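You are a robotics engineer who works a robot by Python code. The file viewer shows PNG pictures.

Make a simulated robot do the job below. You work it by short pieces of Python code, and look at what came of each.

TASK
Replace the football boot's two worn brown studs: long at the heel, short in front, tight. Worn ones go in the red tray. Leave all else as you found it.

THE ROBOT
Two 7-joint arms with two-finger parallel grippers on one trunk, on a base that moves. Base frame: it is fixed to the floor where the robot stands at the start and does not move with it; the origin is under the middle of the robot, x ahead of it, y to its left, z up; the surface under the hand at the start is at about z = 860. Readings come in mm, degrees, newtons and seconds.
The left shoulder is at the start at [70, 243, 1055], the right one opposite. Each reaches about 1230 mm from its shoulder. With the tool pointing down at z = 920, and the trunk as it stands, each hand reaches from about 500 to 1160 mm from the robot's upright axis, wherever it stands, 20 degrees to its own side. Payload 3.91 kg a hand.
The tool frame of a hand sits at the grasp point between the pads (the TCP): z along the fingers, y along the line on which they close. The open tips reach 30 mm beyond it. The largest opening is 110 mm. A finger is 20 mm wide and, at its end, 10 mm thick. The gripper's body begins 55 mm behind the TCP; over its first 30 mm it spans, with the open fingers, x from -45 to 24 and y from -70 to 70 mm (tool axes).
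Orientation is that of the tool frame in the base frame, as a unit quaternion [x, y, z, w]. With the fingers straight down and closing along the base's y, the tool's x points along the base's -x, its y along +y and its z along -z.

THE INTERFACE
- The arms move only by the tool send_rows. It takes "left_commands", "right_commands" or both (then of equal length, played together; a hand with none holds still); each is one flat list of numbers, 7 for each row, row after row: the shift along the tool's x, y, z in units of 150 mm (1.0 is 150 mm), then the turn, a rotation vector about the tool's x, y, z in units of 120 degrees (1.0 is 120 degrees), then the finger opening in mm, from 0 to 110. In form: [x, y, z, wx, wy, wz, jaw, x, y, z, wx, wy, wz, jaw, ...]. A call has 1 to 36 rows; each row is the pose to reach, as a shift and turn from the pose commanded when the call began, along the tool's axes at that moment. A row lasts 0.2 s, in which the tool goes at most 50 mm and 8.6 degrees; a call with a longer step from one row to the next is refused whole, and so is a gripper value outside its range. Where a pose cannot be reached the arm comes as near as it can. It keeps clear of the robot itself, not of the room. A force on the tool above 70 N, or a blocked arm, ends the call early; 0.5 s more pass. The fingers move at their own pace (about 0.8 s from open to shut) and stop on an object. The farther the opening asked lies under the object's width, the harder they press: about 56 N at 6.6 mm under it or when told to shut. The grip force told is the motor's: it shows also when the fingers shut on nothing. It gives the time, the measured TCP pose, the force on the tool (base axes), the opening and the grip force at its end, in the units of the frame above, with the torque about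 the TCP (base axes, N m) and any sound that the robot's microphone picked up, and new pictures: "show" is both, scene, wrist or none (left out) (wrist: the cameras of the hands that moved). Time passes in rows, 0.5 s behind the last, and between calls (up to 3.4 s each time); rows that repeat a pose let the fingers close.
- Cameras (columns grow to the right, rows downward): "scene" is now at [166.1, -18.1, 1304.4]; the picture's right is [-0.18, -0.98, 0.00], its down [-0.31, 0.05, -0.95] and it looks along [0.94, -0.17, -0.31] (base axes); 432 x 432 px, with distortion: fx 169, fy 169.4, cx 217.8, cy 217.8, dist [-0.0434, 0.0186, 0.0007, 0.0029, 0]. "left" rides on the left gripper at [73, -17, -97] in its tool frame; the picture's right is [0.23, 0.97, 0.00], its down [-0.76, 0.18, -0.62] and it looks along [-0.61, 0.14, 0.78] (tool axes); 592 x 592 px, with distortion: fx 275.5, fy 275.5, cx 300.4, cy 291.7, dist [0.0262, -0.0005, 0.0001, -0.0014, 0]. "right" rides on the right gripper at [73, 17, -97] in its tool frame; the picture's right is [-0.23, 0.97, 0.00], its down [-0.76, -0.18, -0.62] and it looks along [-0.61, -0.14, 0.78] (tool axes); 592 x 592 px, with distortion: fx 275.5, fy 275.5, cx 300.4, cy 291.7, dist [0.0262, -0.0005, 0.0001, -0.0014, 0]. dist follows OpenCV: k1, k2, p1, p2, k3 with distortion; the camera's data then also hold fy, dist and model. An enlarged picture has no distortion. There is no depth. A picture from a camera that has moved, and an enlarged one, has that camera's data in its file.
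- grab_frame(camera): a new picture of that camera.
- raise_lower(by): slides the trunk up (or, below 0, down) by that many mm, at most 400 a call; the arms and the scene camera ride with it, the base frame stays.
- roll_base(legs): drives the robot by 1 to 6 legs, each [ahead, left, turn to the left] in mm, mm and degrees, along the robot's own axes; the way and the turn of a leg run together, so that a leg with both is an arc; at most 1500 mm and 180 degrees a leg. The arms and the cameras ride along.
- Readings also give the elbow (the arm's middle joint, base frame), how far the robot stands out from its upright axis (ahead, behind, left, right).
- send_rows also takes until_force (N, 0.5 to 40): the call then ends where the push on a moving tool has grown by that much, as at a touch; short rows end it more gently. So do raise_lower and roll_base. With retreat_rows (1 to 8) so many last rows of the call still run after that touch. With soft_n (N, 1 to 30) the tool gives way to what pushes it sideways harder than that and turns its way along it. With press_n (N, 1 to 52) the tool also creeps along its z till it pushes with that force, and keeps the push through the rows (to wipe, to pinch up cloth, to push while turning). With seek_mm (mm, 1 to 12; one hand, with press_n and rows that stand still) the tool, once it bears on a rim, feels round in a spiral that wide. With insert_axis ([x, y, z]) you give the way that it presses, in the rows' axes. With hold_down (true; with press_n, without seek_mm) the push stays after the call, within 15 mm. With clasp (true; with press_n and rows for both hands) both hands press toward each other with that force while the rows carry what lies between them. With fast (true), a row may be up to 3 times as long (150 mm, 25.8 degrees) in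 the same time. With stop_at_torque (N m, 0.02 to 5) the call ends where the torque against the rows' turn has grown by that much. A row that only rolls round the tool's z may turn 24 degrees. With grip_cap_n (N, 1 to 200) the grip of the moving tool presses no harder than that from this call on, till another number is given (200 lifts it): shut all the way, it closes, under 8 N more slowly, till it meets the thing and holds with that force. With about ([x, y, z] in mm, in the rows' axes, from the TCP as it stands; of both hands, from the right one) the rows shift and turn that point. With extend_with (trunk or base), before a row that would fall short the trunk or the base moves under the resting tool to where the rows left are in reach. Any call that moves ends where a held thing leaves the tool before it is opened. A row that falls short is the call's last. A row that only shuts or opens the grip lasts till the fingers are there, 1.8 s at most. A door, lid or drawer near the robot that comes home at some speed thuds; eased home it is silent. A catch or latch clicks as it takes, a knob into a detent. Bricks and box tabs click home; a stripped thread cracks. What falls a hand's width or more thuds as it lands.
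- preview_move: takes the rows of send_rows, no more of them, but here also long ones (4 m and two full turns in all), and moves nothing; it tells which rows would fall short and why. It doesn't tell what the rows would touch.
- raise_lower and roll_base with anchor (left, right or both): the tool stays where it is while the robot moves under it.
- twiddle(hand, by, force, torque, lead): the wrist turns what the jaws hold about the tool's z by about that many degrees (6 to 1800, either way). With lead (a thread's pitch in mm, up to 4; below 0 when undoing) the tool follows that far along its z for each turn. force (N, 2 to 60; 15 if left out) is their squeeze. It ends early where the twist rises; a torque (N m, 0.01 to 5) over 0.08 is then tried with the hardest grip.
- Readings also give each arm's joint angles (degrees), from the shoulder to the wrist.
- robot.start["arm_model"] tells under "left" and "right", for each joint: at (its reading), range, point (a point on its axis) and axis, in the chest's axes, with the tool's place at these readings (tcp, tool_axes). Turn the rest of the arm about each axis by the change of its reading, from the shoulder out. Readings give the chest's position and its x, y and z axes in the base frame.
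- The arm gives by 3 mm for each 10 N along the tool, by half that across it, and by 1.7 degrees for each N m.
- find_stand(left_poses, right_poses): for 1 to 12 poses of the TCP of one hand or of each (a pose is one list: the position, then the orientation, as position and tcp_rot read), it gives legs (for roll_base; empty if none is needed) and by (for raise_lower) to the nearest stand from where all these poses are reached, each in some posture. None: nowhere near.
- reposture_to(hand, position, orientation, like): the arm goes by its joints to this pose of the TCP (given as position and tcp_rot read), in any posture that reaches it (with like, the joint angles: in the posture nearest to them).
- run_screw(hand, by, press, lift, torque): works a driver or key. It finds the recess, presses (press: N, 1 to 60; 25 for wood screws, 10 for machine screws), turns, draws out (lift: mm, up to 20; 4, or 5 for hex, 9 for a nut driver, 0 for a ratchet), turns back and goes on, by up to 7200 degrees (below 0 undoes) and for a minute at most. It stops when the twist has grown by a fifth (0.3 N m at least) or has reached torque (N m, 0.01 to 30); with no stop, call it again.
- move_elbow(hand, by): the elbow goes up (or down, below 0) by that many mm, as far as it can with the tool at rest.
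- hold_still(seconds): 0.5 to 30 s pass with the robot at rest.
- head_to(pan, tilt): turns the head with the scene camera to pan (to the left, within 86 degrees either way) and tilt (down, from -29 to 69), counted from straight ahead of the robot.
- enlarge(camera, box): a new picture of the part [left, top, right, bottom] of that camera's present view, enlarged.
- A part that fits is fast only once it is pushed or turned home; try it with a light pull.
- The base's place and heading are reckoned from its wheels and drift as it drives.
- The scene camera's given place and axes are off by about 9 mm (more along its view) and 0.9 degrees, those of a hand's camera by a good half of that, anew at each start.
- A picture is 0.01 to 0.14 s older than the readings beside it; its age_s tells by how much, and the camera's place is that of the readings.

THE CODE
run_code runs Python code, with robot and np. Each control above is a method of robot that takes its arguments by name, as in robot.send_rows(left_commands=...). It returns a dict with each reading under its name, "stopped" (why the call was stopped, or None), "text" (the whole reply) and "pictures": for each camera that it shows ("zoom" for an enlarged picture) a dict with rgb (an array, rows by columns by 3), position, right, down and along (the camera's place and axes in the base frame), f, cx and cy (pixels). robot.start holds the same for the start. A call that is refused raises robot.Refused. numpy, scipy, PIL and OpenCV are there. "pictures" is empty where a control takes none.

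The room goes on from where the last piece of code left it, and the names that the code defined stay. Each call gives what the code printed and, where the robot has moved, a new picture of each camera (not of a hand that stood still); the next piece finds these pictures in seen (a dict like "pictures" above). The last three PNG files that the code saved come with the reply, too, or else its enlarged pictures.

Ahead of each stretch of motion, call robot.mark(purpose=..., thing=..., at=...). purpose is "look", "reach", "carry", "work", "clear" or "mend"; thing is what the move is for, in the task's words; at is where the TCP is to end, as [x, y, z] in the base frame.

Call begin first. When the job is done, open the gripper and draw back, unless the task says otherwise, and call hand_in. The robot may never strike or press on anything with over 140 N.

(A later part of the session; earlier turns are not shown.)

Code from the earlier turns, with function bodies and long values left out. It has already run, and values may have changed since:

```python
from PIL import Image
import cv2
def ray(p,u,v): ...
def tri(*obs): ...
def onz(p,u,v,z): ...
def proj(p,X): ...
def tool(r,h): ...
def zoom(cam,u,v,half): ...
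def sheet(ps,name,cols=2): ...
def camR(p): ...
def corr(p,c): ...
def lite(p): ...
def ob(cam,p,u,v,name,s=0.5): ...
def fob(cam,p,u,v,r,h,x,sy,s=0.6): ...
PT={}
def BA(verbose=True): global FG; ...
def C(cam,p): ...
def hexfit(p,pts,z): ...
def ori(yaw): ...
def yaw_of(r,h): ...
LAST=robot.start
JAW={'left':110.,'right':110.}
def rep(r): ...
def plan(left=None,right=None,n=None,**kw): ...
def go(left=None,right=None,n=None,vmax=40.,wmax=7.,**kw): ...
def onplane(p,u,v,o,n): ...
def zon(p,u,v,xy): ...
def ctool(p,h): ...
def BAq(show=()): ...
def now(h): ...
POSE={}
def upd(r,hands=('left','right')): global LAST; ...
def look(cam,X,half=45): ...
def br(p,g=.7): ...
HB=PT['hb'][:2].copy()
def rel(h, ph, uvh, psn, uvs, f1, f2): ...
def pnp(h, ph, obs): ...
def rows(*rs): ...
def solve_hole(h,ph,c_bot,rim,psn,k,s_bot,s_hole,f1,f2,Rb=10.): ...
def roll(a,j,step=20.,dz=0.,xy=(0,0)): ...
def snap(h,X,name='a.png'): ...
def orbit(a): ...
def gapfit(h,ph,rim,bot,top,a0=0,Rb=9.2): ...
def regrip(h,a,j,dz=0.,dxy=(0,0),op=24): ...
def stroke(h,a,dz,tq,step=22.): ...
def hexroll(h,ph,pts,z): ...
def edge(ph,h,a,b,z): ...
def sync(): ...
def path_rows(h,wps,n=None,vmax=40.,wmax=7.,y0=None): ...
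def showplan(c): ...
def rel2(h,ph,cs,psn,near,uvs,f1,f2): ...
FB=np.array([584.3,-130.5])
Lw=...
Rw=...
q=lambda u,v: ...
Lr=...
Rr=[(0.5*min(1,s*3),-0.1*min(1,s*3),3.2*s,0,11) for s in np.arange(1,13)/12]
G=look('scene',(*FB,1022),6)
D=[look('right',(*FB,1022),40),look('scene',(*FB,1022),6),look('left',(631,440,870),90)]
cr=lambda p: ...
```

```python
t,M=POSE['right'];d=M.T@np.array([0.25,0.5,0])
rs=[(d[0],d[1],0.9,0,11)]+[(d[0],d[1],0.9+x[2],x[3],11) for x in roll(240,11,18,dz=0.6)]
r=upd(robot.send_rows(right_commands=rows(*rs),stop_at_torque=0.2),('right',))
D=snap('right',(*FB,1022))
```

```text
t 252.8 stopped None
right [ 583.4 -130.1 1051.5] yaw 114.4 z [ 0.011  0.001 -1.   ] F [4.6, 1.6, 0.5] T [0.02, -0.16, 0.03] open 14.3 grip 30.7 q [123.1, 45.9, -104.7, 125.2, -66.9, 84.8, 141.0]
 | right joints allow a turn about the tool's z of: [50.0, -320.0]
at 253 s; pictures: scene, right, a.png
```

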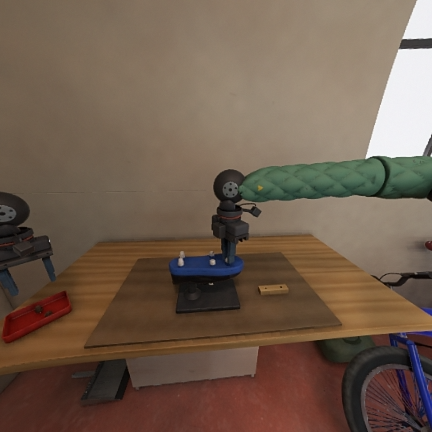

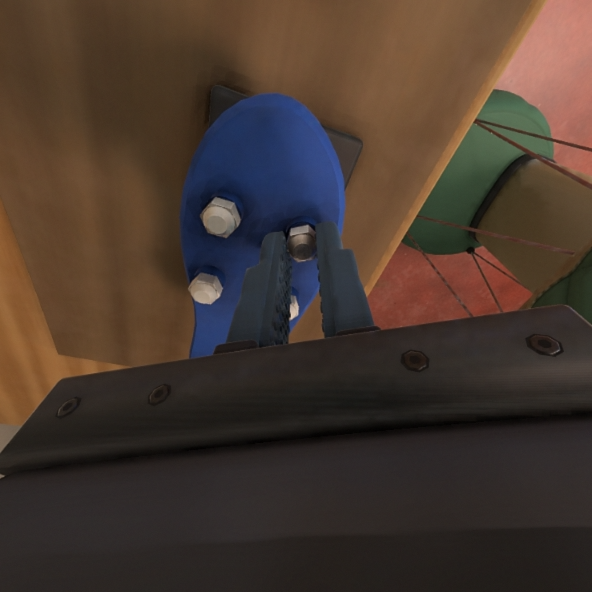

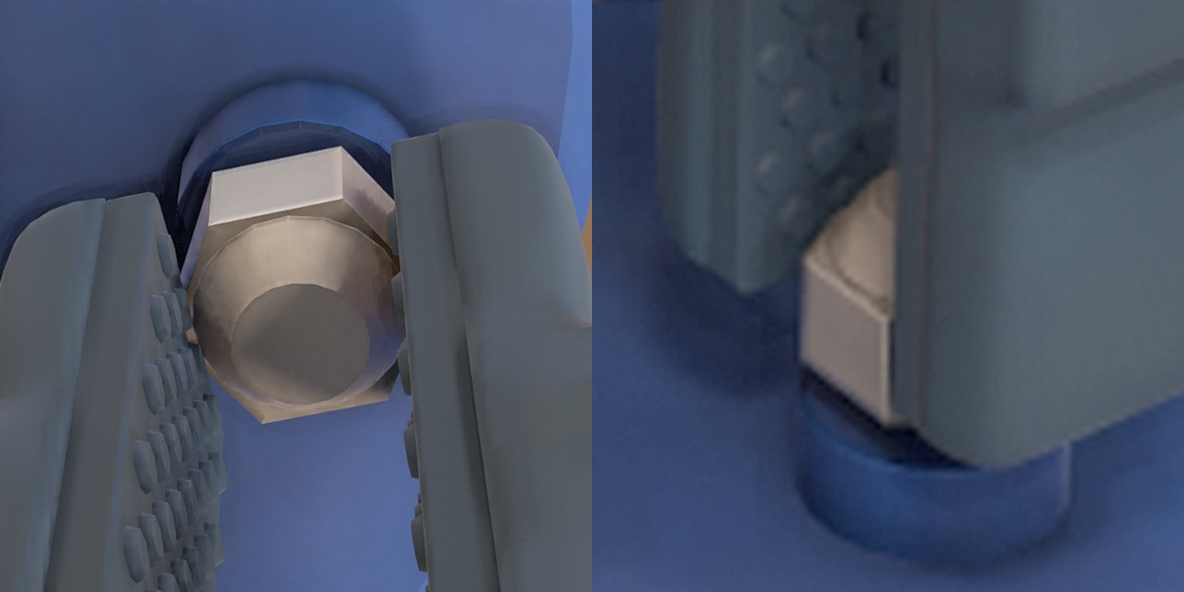

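```python
ims=[]
for i in range(3):
    F=np.array(LAST['right_contact_force'][:2]);dxy=0.15*F if i==0 else 0.07*F
    regrip('right',-300,10.5,dz=1.2 if i==0 else 0,dxy=dxy)
    r=upd(stroke('right',300,0.6,0.15),('right',))
    ims.append(br(look('right',(*FB,1022),40)))
    if r['stopped']: break
sheet(ims,'a.png',3)
```

```text
t 261.1 stopped None
right [ 584.1 -131.6 1049.5] yaw 114.5 z [ 0.009 -0.009 -1.   ] F [2.4, -1.7, 0.7] T [-0.11, -0.09, 0.02] open 14.3 grip 29.6 q [122.3, 45.9, -104.2, 125.1, -67.3, 85.6, 141.1]
 | right joints allow a turn about the tool's z of: [50.0, -320.0]
t 269.4 stopped None
right [ 584.9 -130.3 1048.9] yaw 114.3 z [ 0.003 -0.005 -1.   ] F [0.8, -2.2, 0.4] T [-0.03, -0.01, 0.01] open 14.3 grip 29.6 q [122.5, 45.8, -104.6, 125.0, -67.0, 85.3, 141.1]
 | right joints allow a turn about the tool's z of: [50.0, -320.0]
t 277.6 stopped None
right [ 584.  -132.  1049.1] yaw 114.2 z [ 0.012 -0.01  -1.   ] F [2.5, -3.7, 0.9] T [-0.14, -0.14, 0.03] open 14.3 grip 29.3 q [122.3, 45.8, -104.2, 125.2, -67.6, 85.6, 141.5]
 | right joints allow a turn about the tool's z of: [50.0, -320.0]
at 278 s; pictures: scene, right, a.png
```

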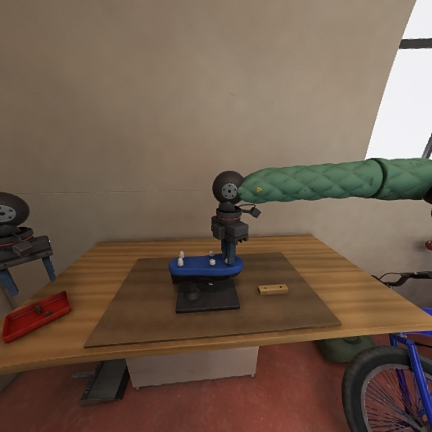

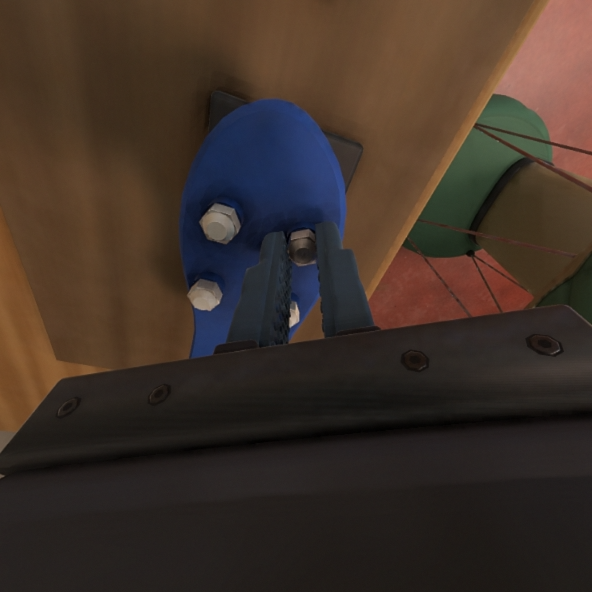

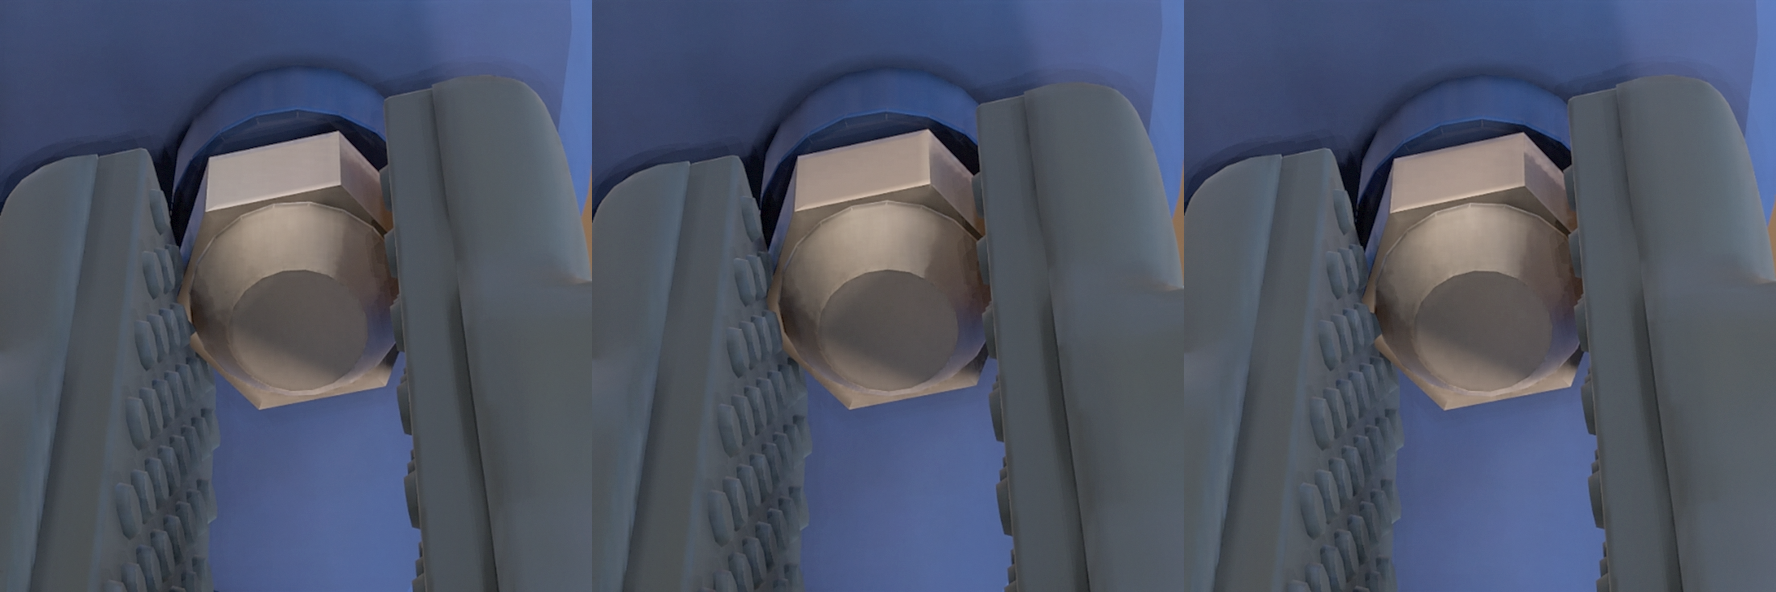

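```python
F=np.array(LAST['right_contact_force'][:2])
regrip('right',-300,10.0,dz=0,dxy=0.1*F)
ang=list(np.linspace(11,264,13))+[280,292,301,308,314,319,323,327]
r=upd(robot.send_rows(right_commands=rows(*[(0,0,0.55*a/330,a,10.) for a in ang]),stop_at_torque=0.15),('right',))
Za=look('right',(*FB,1021),25);Zb=look('right',PT['ff']-[0,0,5],25)
sheet([br(Za),br(Zb)],'a.png')
```

```text
t 287.8 stopped stopped in row 19 (right hand): the torque grew by the amount asked; the commanded pose is now the measured one
right [ 584.1 -130.6 1048.1] yaw 98.4 z [ 0.002 -0.    -1.   ] F [0.4, -0.8, 1.4] T [0.03, 0.06, -0.07] open 14.2 grip 33.7 q [123.0, 45.8, -105.4, 125.1, -66.9, 84.4, 156.7]
 | right joints allow a turn about the tool's z of: [30.0, -330.0]
 | stopped in row 19 (right hand): the torque grew by the amount asked; the commanded pose is now the measured one
at 288 s; pictures: scene, right, a.png
```

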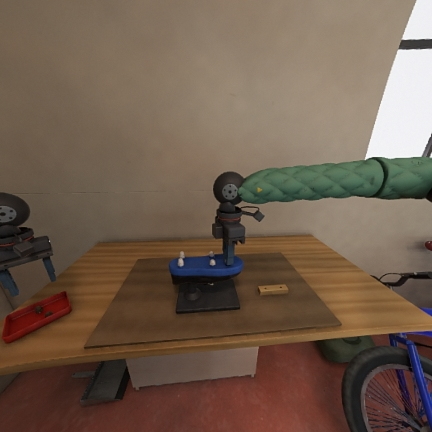

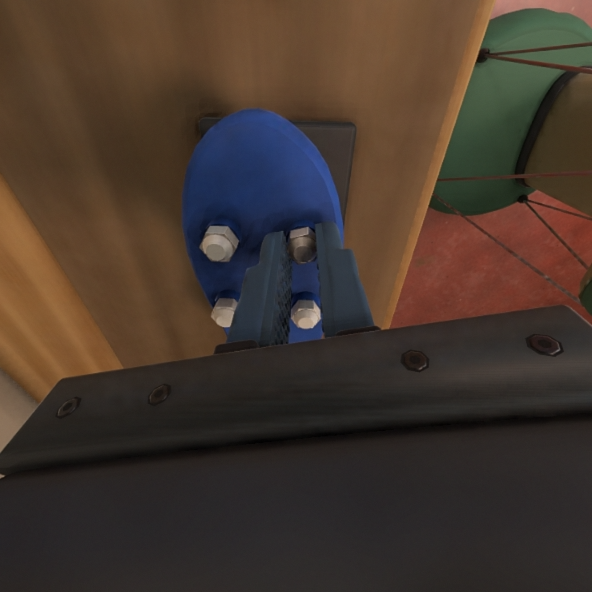

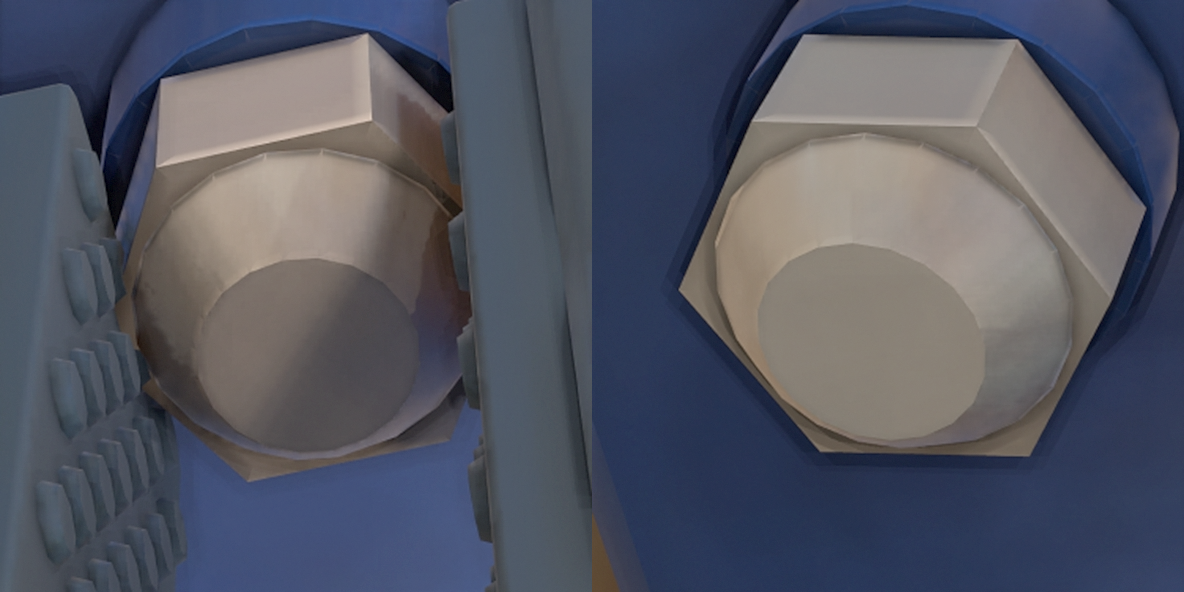

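```python
print('new',edge(Za,'right',(157,168),(372,121),1023.5),'ff',edge(Zb,'right',(160,122),(386,127),1023.5))
robot.mark(purpose='work',thing='tighten the short new front stud',at=[*FB,1048])
JAW['right']=0
r=upd(robot.send_rows(right_commands=rows((0,0,0,0,0),*[(0,0,0,w,0) for w in(2,4,6,8,9.5,11,12.5,14,15)]),stop_at_torque=0.55),('right',))
Za=look('right',(*FB,1021),25);Zb=look('right',PT['ff']-[0,0,5],25)
sheet([br(Za),br(Zb)],'a.png')
```

```text
new (np.float64(9.4), np.float64(8.93)) ff (np.float64(-5.6), np.float64(9.0))
t 290.4 stopped stopped in row 9 (right hand): the torque grew by the amount asked; the commanded pose is now the measured one
right [ 584.7 -130.2 1048.6] yaw 86.9 z [ 0.003 -0.003 -1.   ] F [0.3, -0.4, 0.7] T [-0.02, 0.0, 0.43] open 14.1 grip 56.4 q [123.8, 45.5, -106.3, 125.2, -66.7, 83.9, 168.1]
 | right joints allow a turn about the tool's z of: [20.0, -350.0]
 | stopped in row 9 (right hand): the torque grew by the amount asked; the commanded pose is now the measured one
at 290 s; pictures: scene, right, a.png
```

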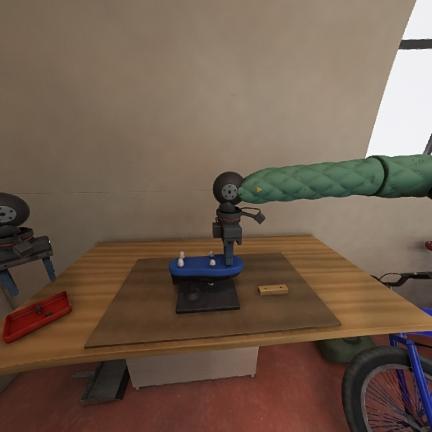

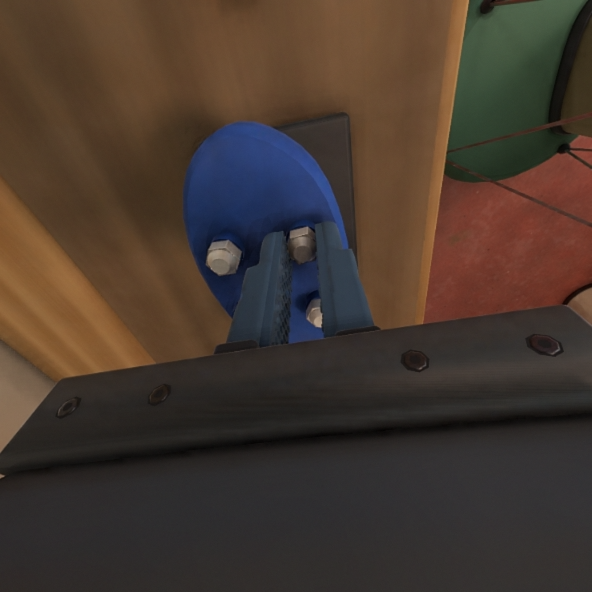

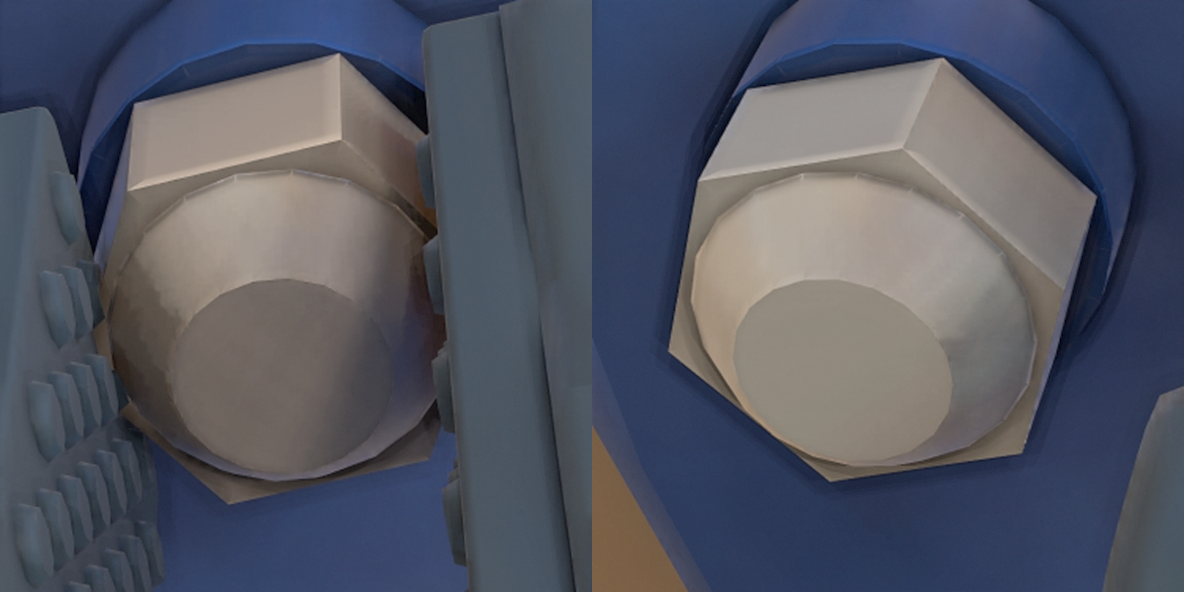

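```python
print('new',edge(Za,'right',(127,191),(341,140),1023.5),'ff',edge(Zb,'right',(106,180),(311,148),1023.5))
r=upd(robot.send_rows(right_commands=rows(*[(0,0,0,w,0) for w in(1,2,2.8,3.5)]),stop_at_torque=0.15),('right',))
Za=look('right',(*FB,1021),25);Zb=look('right',PT['ff']-[0,0,5],25)
sheet([br(Za),br(Zb)],'a.png')
```

```text
new (np.float64(-0.9), np.float64(9.01)) ff (np.float64(-5.8), np.float64(9.03))
t 291.5 stopped stopped in row 4 (right hand): the torque grew by the amount asked; the commanded pose is now the measured one
right [ 584.6 -130.3 1048.9] yaw 86.3 z [ 0.005 -0.002 -1.   ] F [0.4, -1.8, 0.6] T [-0.01, -0.06, 0.44] open 14.1 grip 56.0 q [123.8, 45.5, -106.3, 125.1, -66.7, 84.0, 168.8]
 | right joints allow a turn about the tool's z of: [20.0, -350.0]
 | stopped in row 4 (right hand): the torque grew by the amount asked; the commanded pose is now the measured one
at 291 s; pictures: scene, a.png
```

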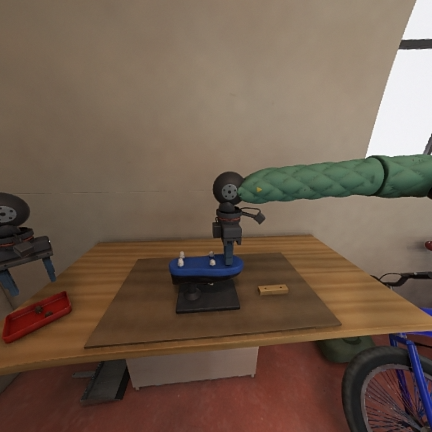

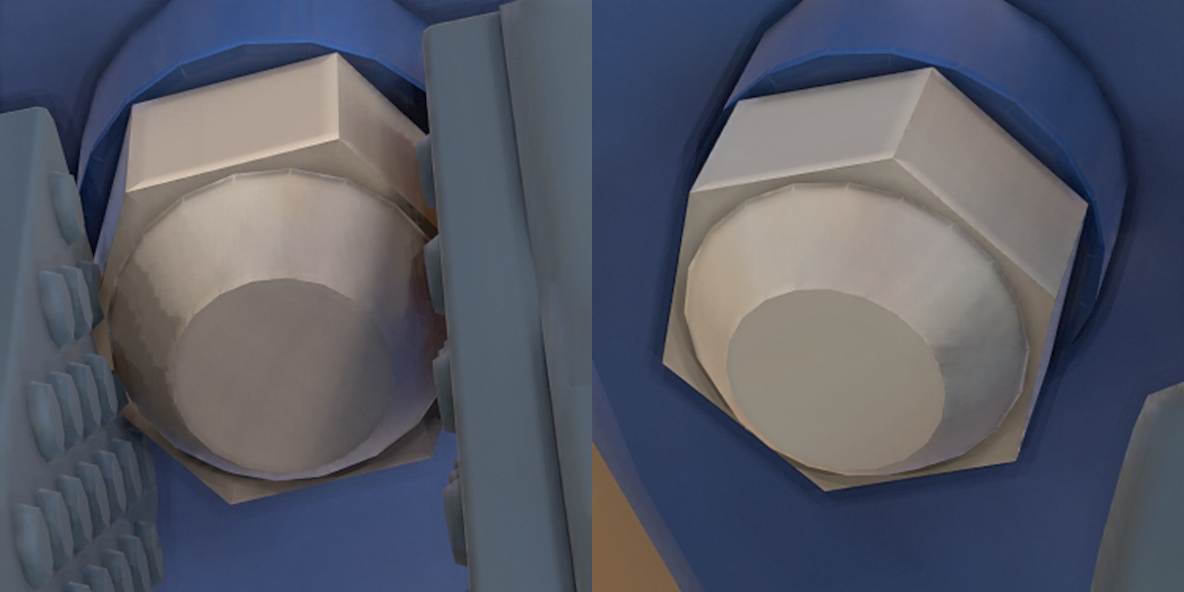

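```python
robot.mark(purpose='clear',thing='short new front stud',at=[575,-160,1160])
t,M=POSE['right']
def tv(x,y,z): return tuple(M.T@np.array([x,y,z],float))
rs=[(0,0,0,0,26),(0,0,0,0,26),(*tv(0,0,6),0,26),(*tv(0,0,22),0,26),(*tv(-1,-4,48),0,34),(*tv(-4,-13,76),0,50),(*tv(-7,-23,98),0,66),(*tv(-9,-29,109),0,78),(*tv(-10,-30,112),0,80)]
r=upd(robot.send_rows(right_commands=rows(*rs),show='both'))
Fz=[robot.enlarge(camera='scene',box=[160,230,260,330])['pictures']['zoom'],look('scene',(610,-110,1020),16),look('scene',(618,8,1022),12),look('scene',(631,440,870),35)]
sheet([br(p,.85) for p in Fz],'a.png')
Za=look('right',(*FB,1022),20);Zb=look('right',PT['ff']-[0,0,5],20);Zc=look('right',(*HB,1024),20);Zd=look('right',PT['hn']-[0,0,8],20)
sheet([br(p) for p in(Za,Zb,Zc,Zd)],'b.png')
```

```text
t 294.3 stopped None
left [ 619.2  413.3 1008.3] yaw 35.2 z [ 0.003 -0.007 -1.   ] F [-0.3, 0.0, 0.5] T [-0.03, 0.03, 0.0] open 60.3 grip 0.1 q [127.1, 72.0, -115.8, 120.1, 104.1, -92.4, 81.1]
right [ 573.7 -159.8 1160.5] yaw 85.8 z [ 0.001  0.    -1.   ] F [-0.2, -0.6, -0.4] T [-0.02, 0.0, 0.0] open 79.7 grip 0.0 q [130.6, 48.2, -101.7, 120.8, -57.9, 92.8, 165.0]
 | right joints allow a turn about the tool's z of: [10.0, -340.0]
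at 294 s; pictures: scene, right, a.png, b.png
```

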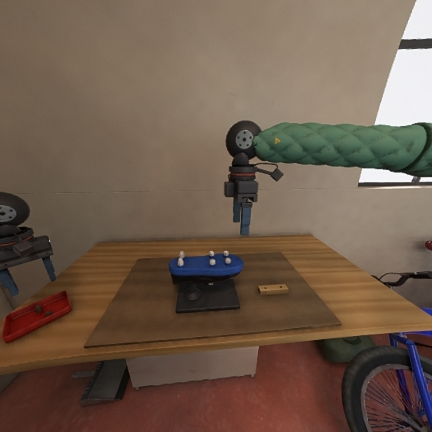

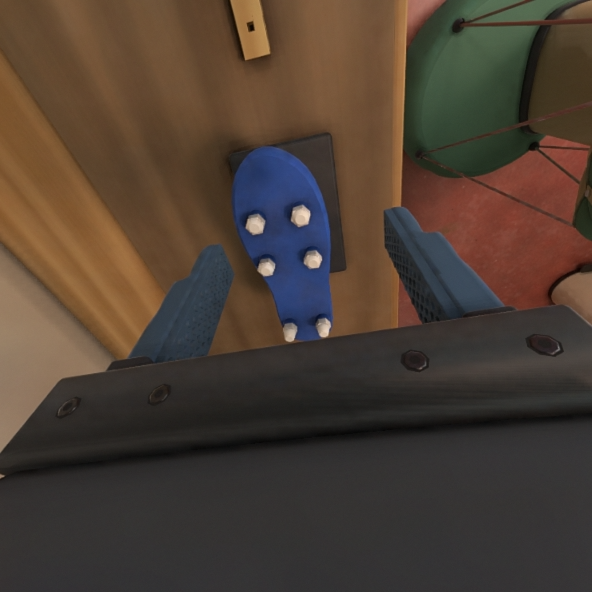

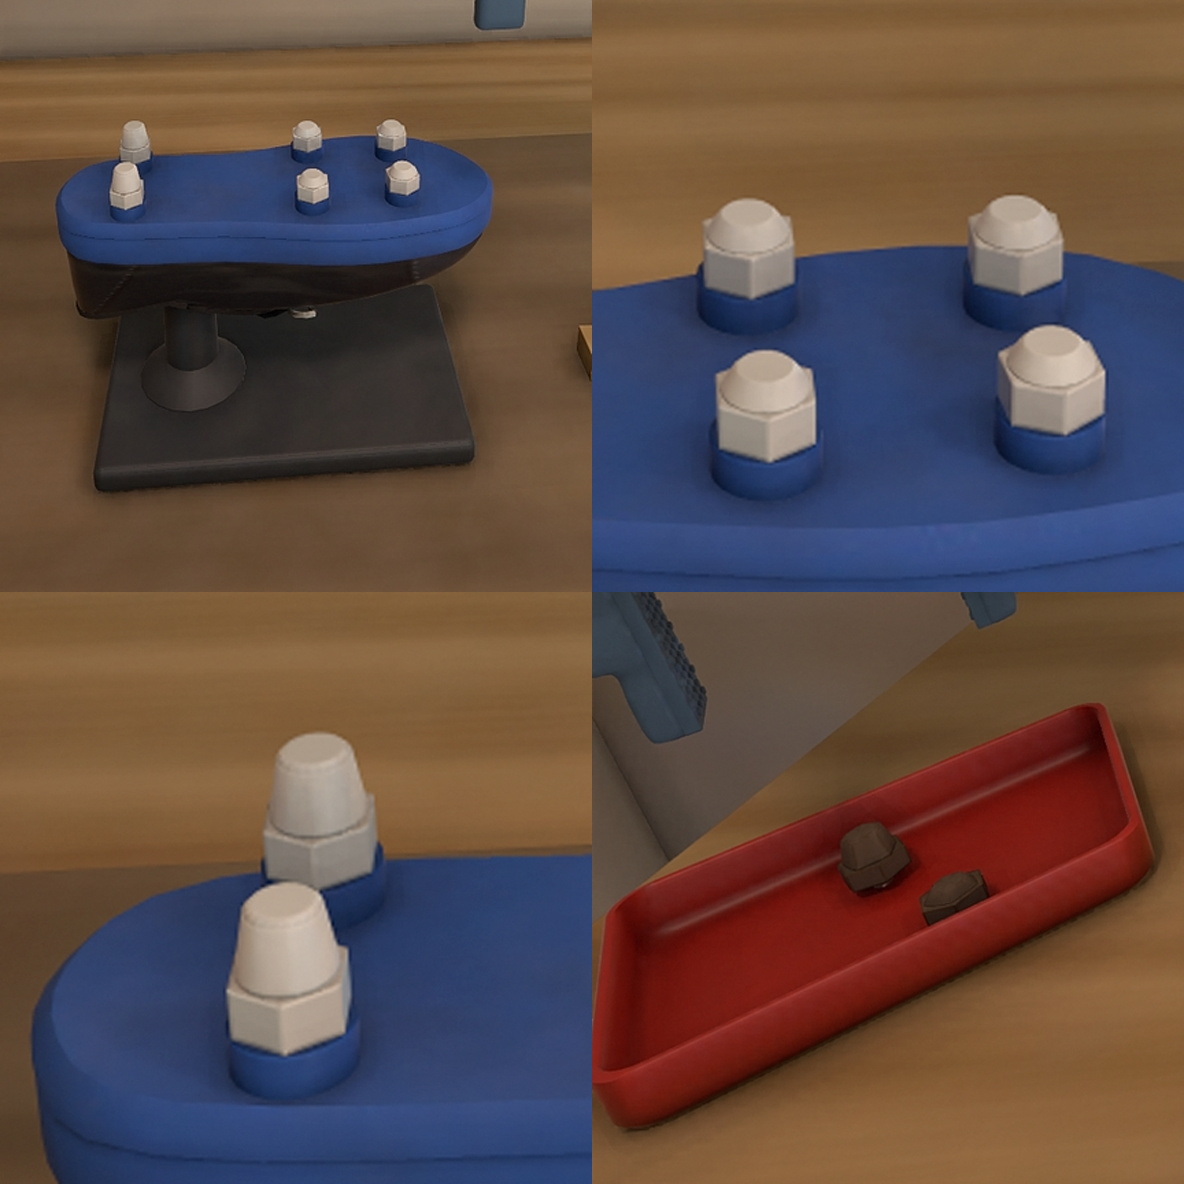

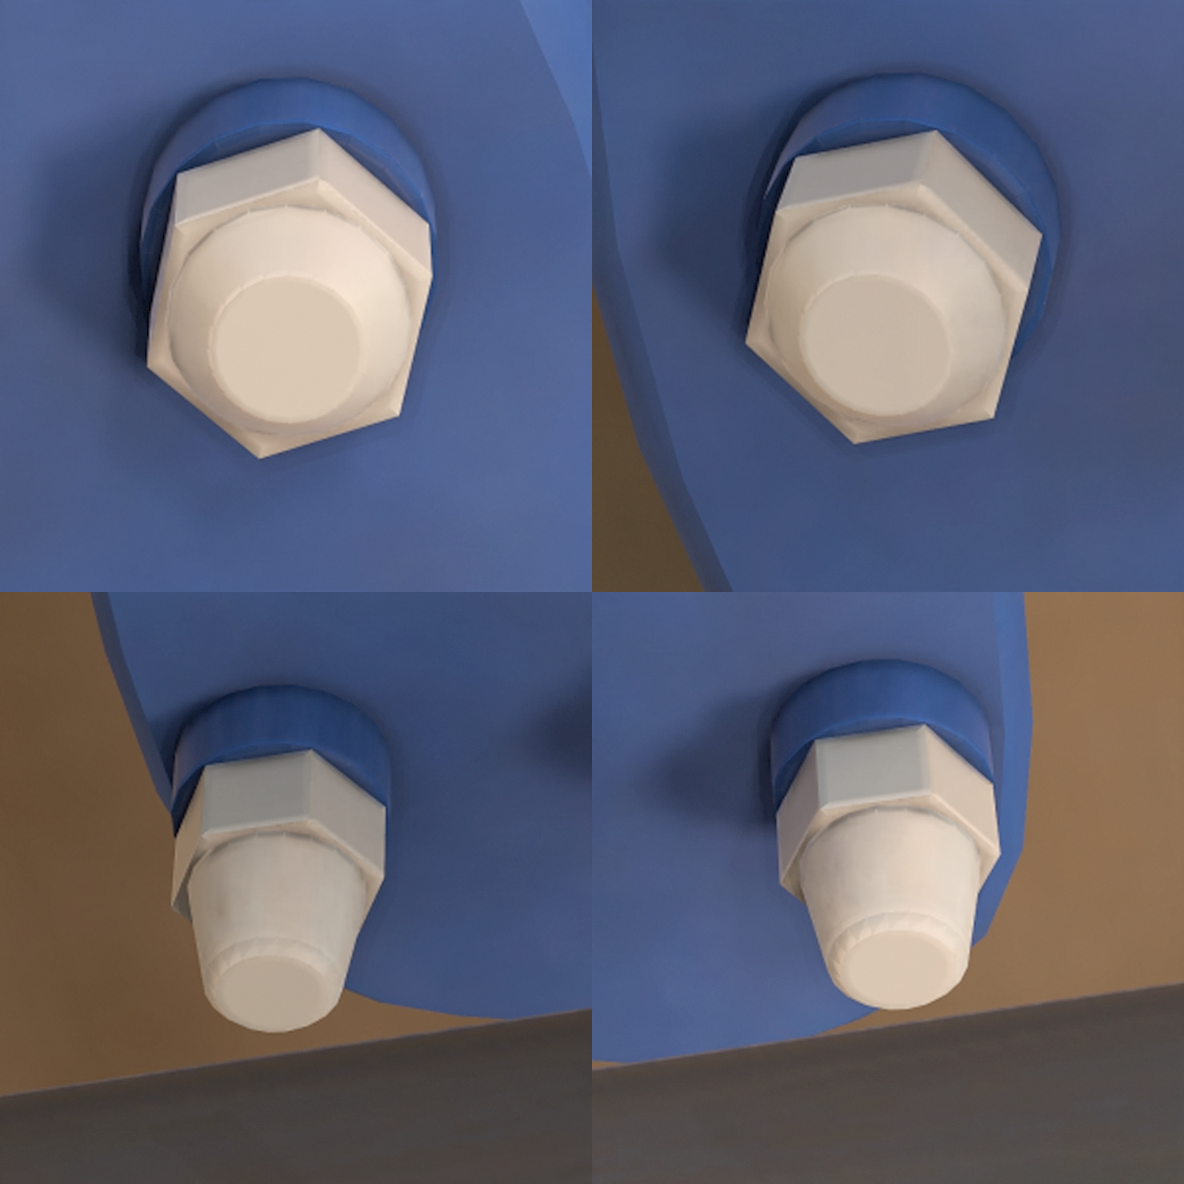

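```python
print('front new',hexfit(C('right',Za),[(321,178),(431,275),(399,415),(259,458),(147,366),(177,222)],1023.5))
print('front old',hexfit(C('right',Zb),[(329,184),(436,288),(402,417),(263,444),(153,344),(184,210)],1023.5))
print('heel new',edge(Zc,'right',(202,239),(307,225),1023.5),'heel old',edge(Zd,'right',(229,215),(337,202),1023.5))
print('ff at start',PT['ff'].round(1))
p=C('scene',robot.grab_frame(camera='scene')['pictures']['scene'])
print('block',onz(p,258,286,886),'tray',onz(C('scene',Fz[3]),(1103-592)*432/592,(703-592)*432/592,882),PT['t1'].round(1))
```

```text
front new (array([ 584.8, -130.5]), array([9. , 8.9, 9. , 9.1, 9. , 9. ]), np.float64(1.3))
front old (array([ 626.6, -134.6]), array([8.9, 9. , 9. , 9. , 9.1, 9. ]), np.float64(-5.4))
heel new (np.float64(-6.0), np.float64(8.71)) heel old (np.float64(-7.1), np.float64(8.68))
ff at start [ 626.2 -135.  1027.2]
block [ 606.3 -250.   886. ] tray [706.8 414.9 882. ] [707.3 419.  881.7]
at 294 s; pictures: none, as the robot has not moved
```

Request:
hand_in()

```text
Handed in.
```

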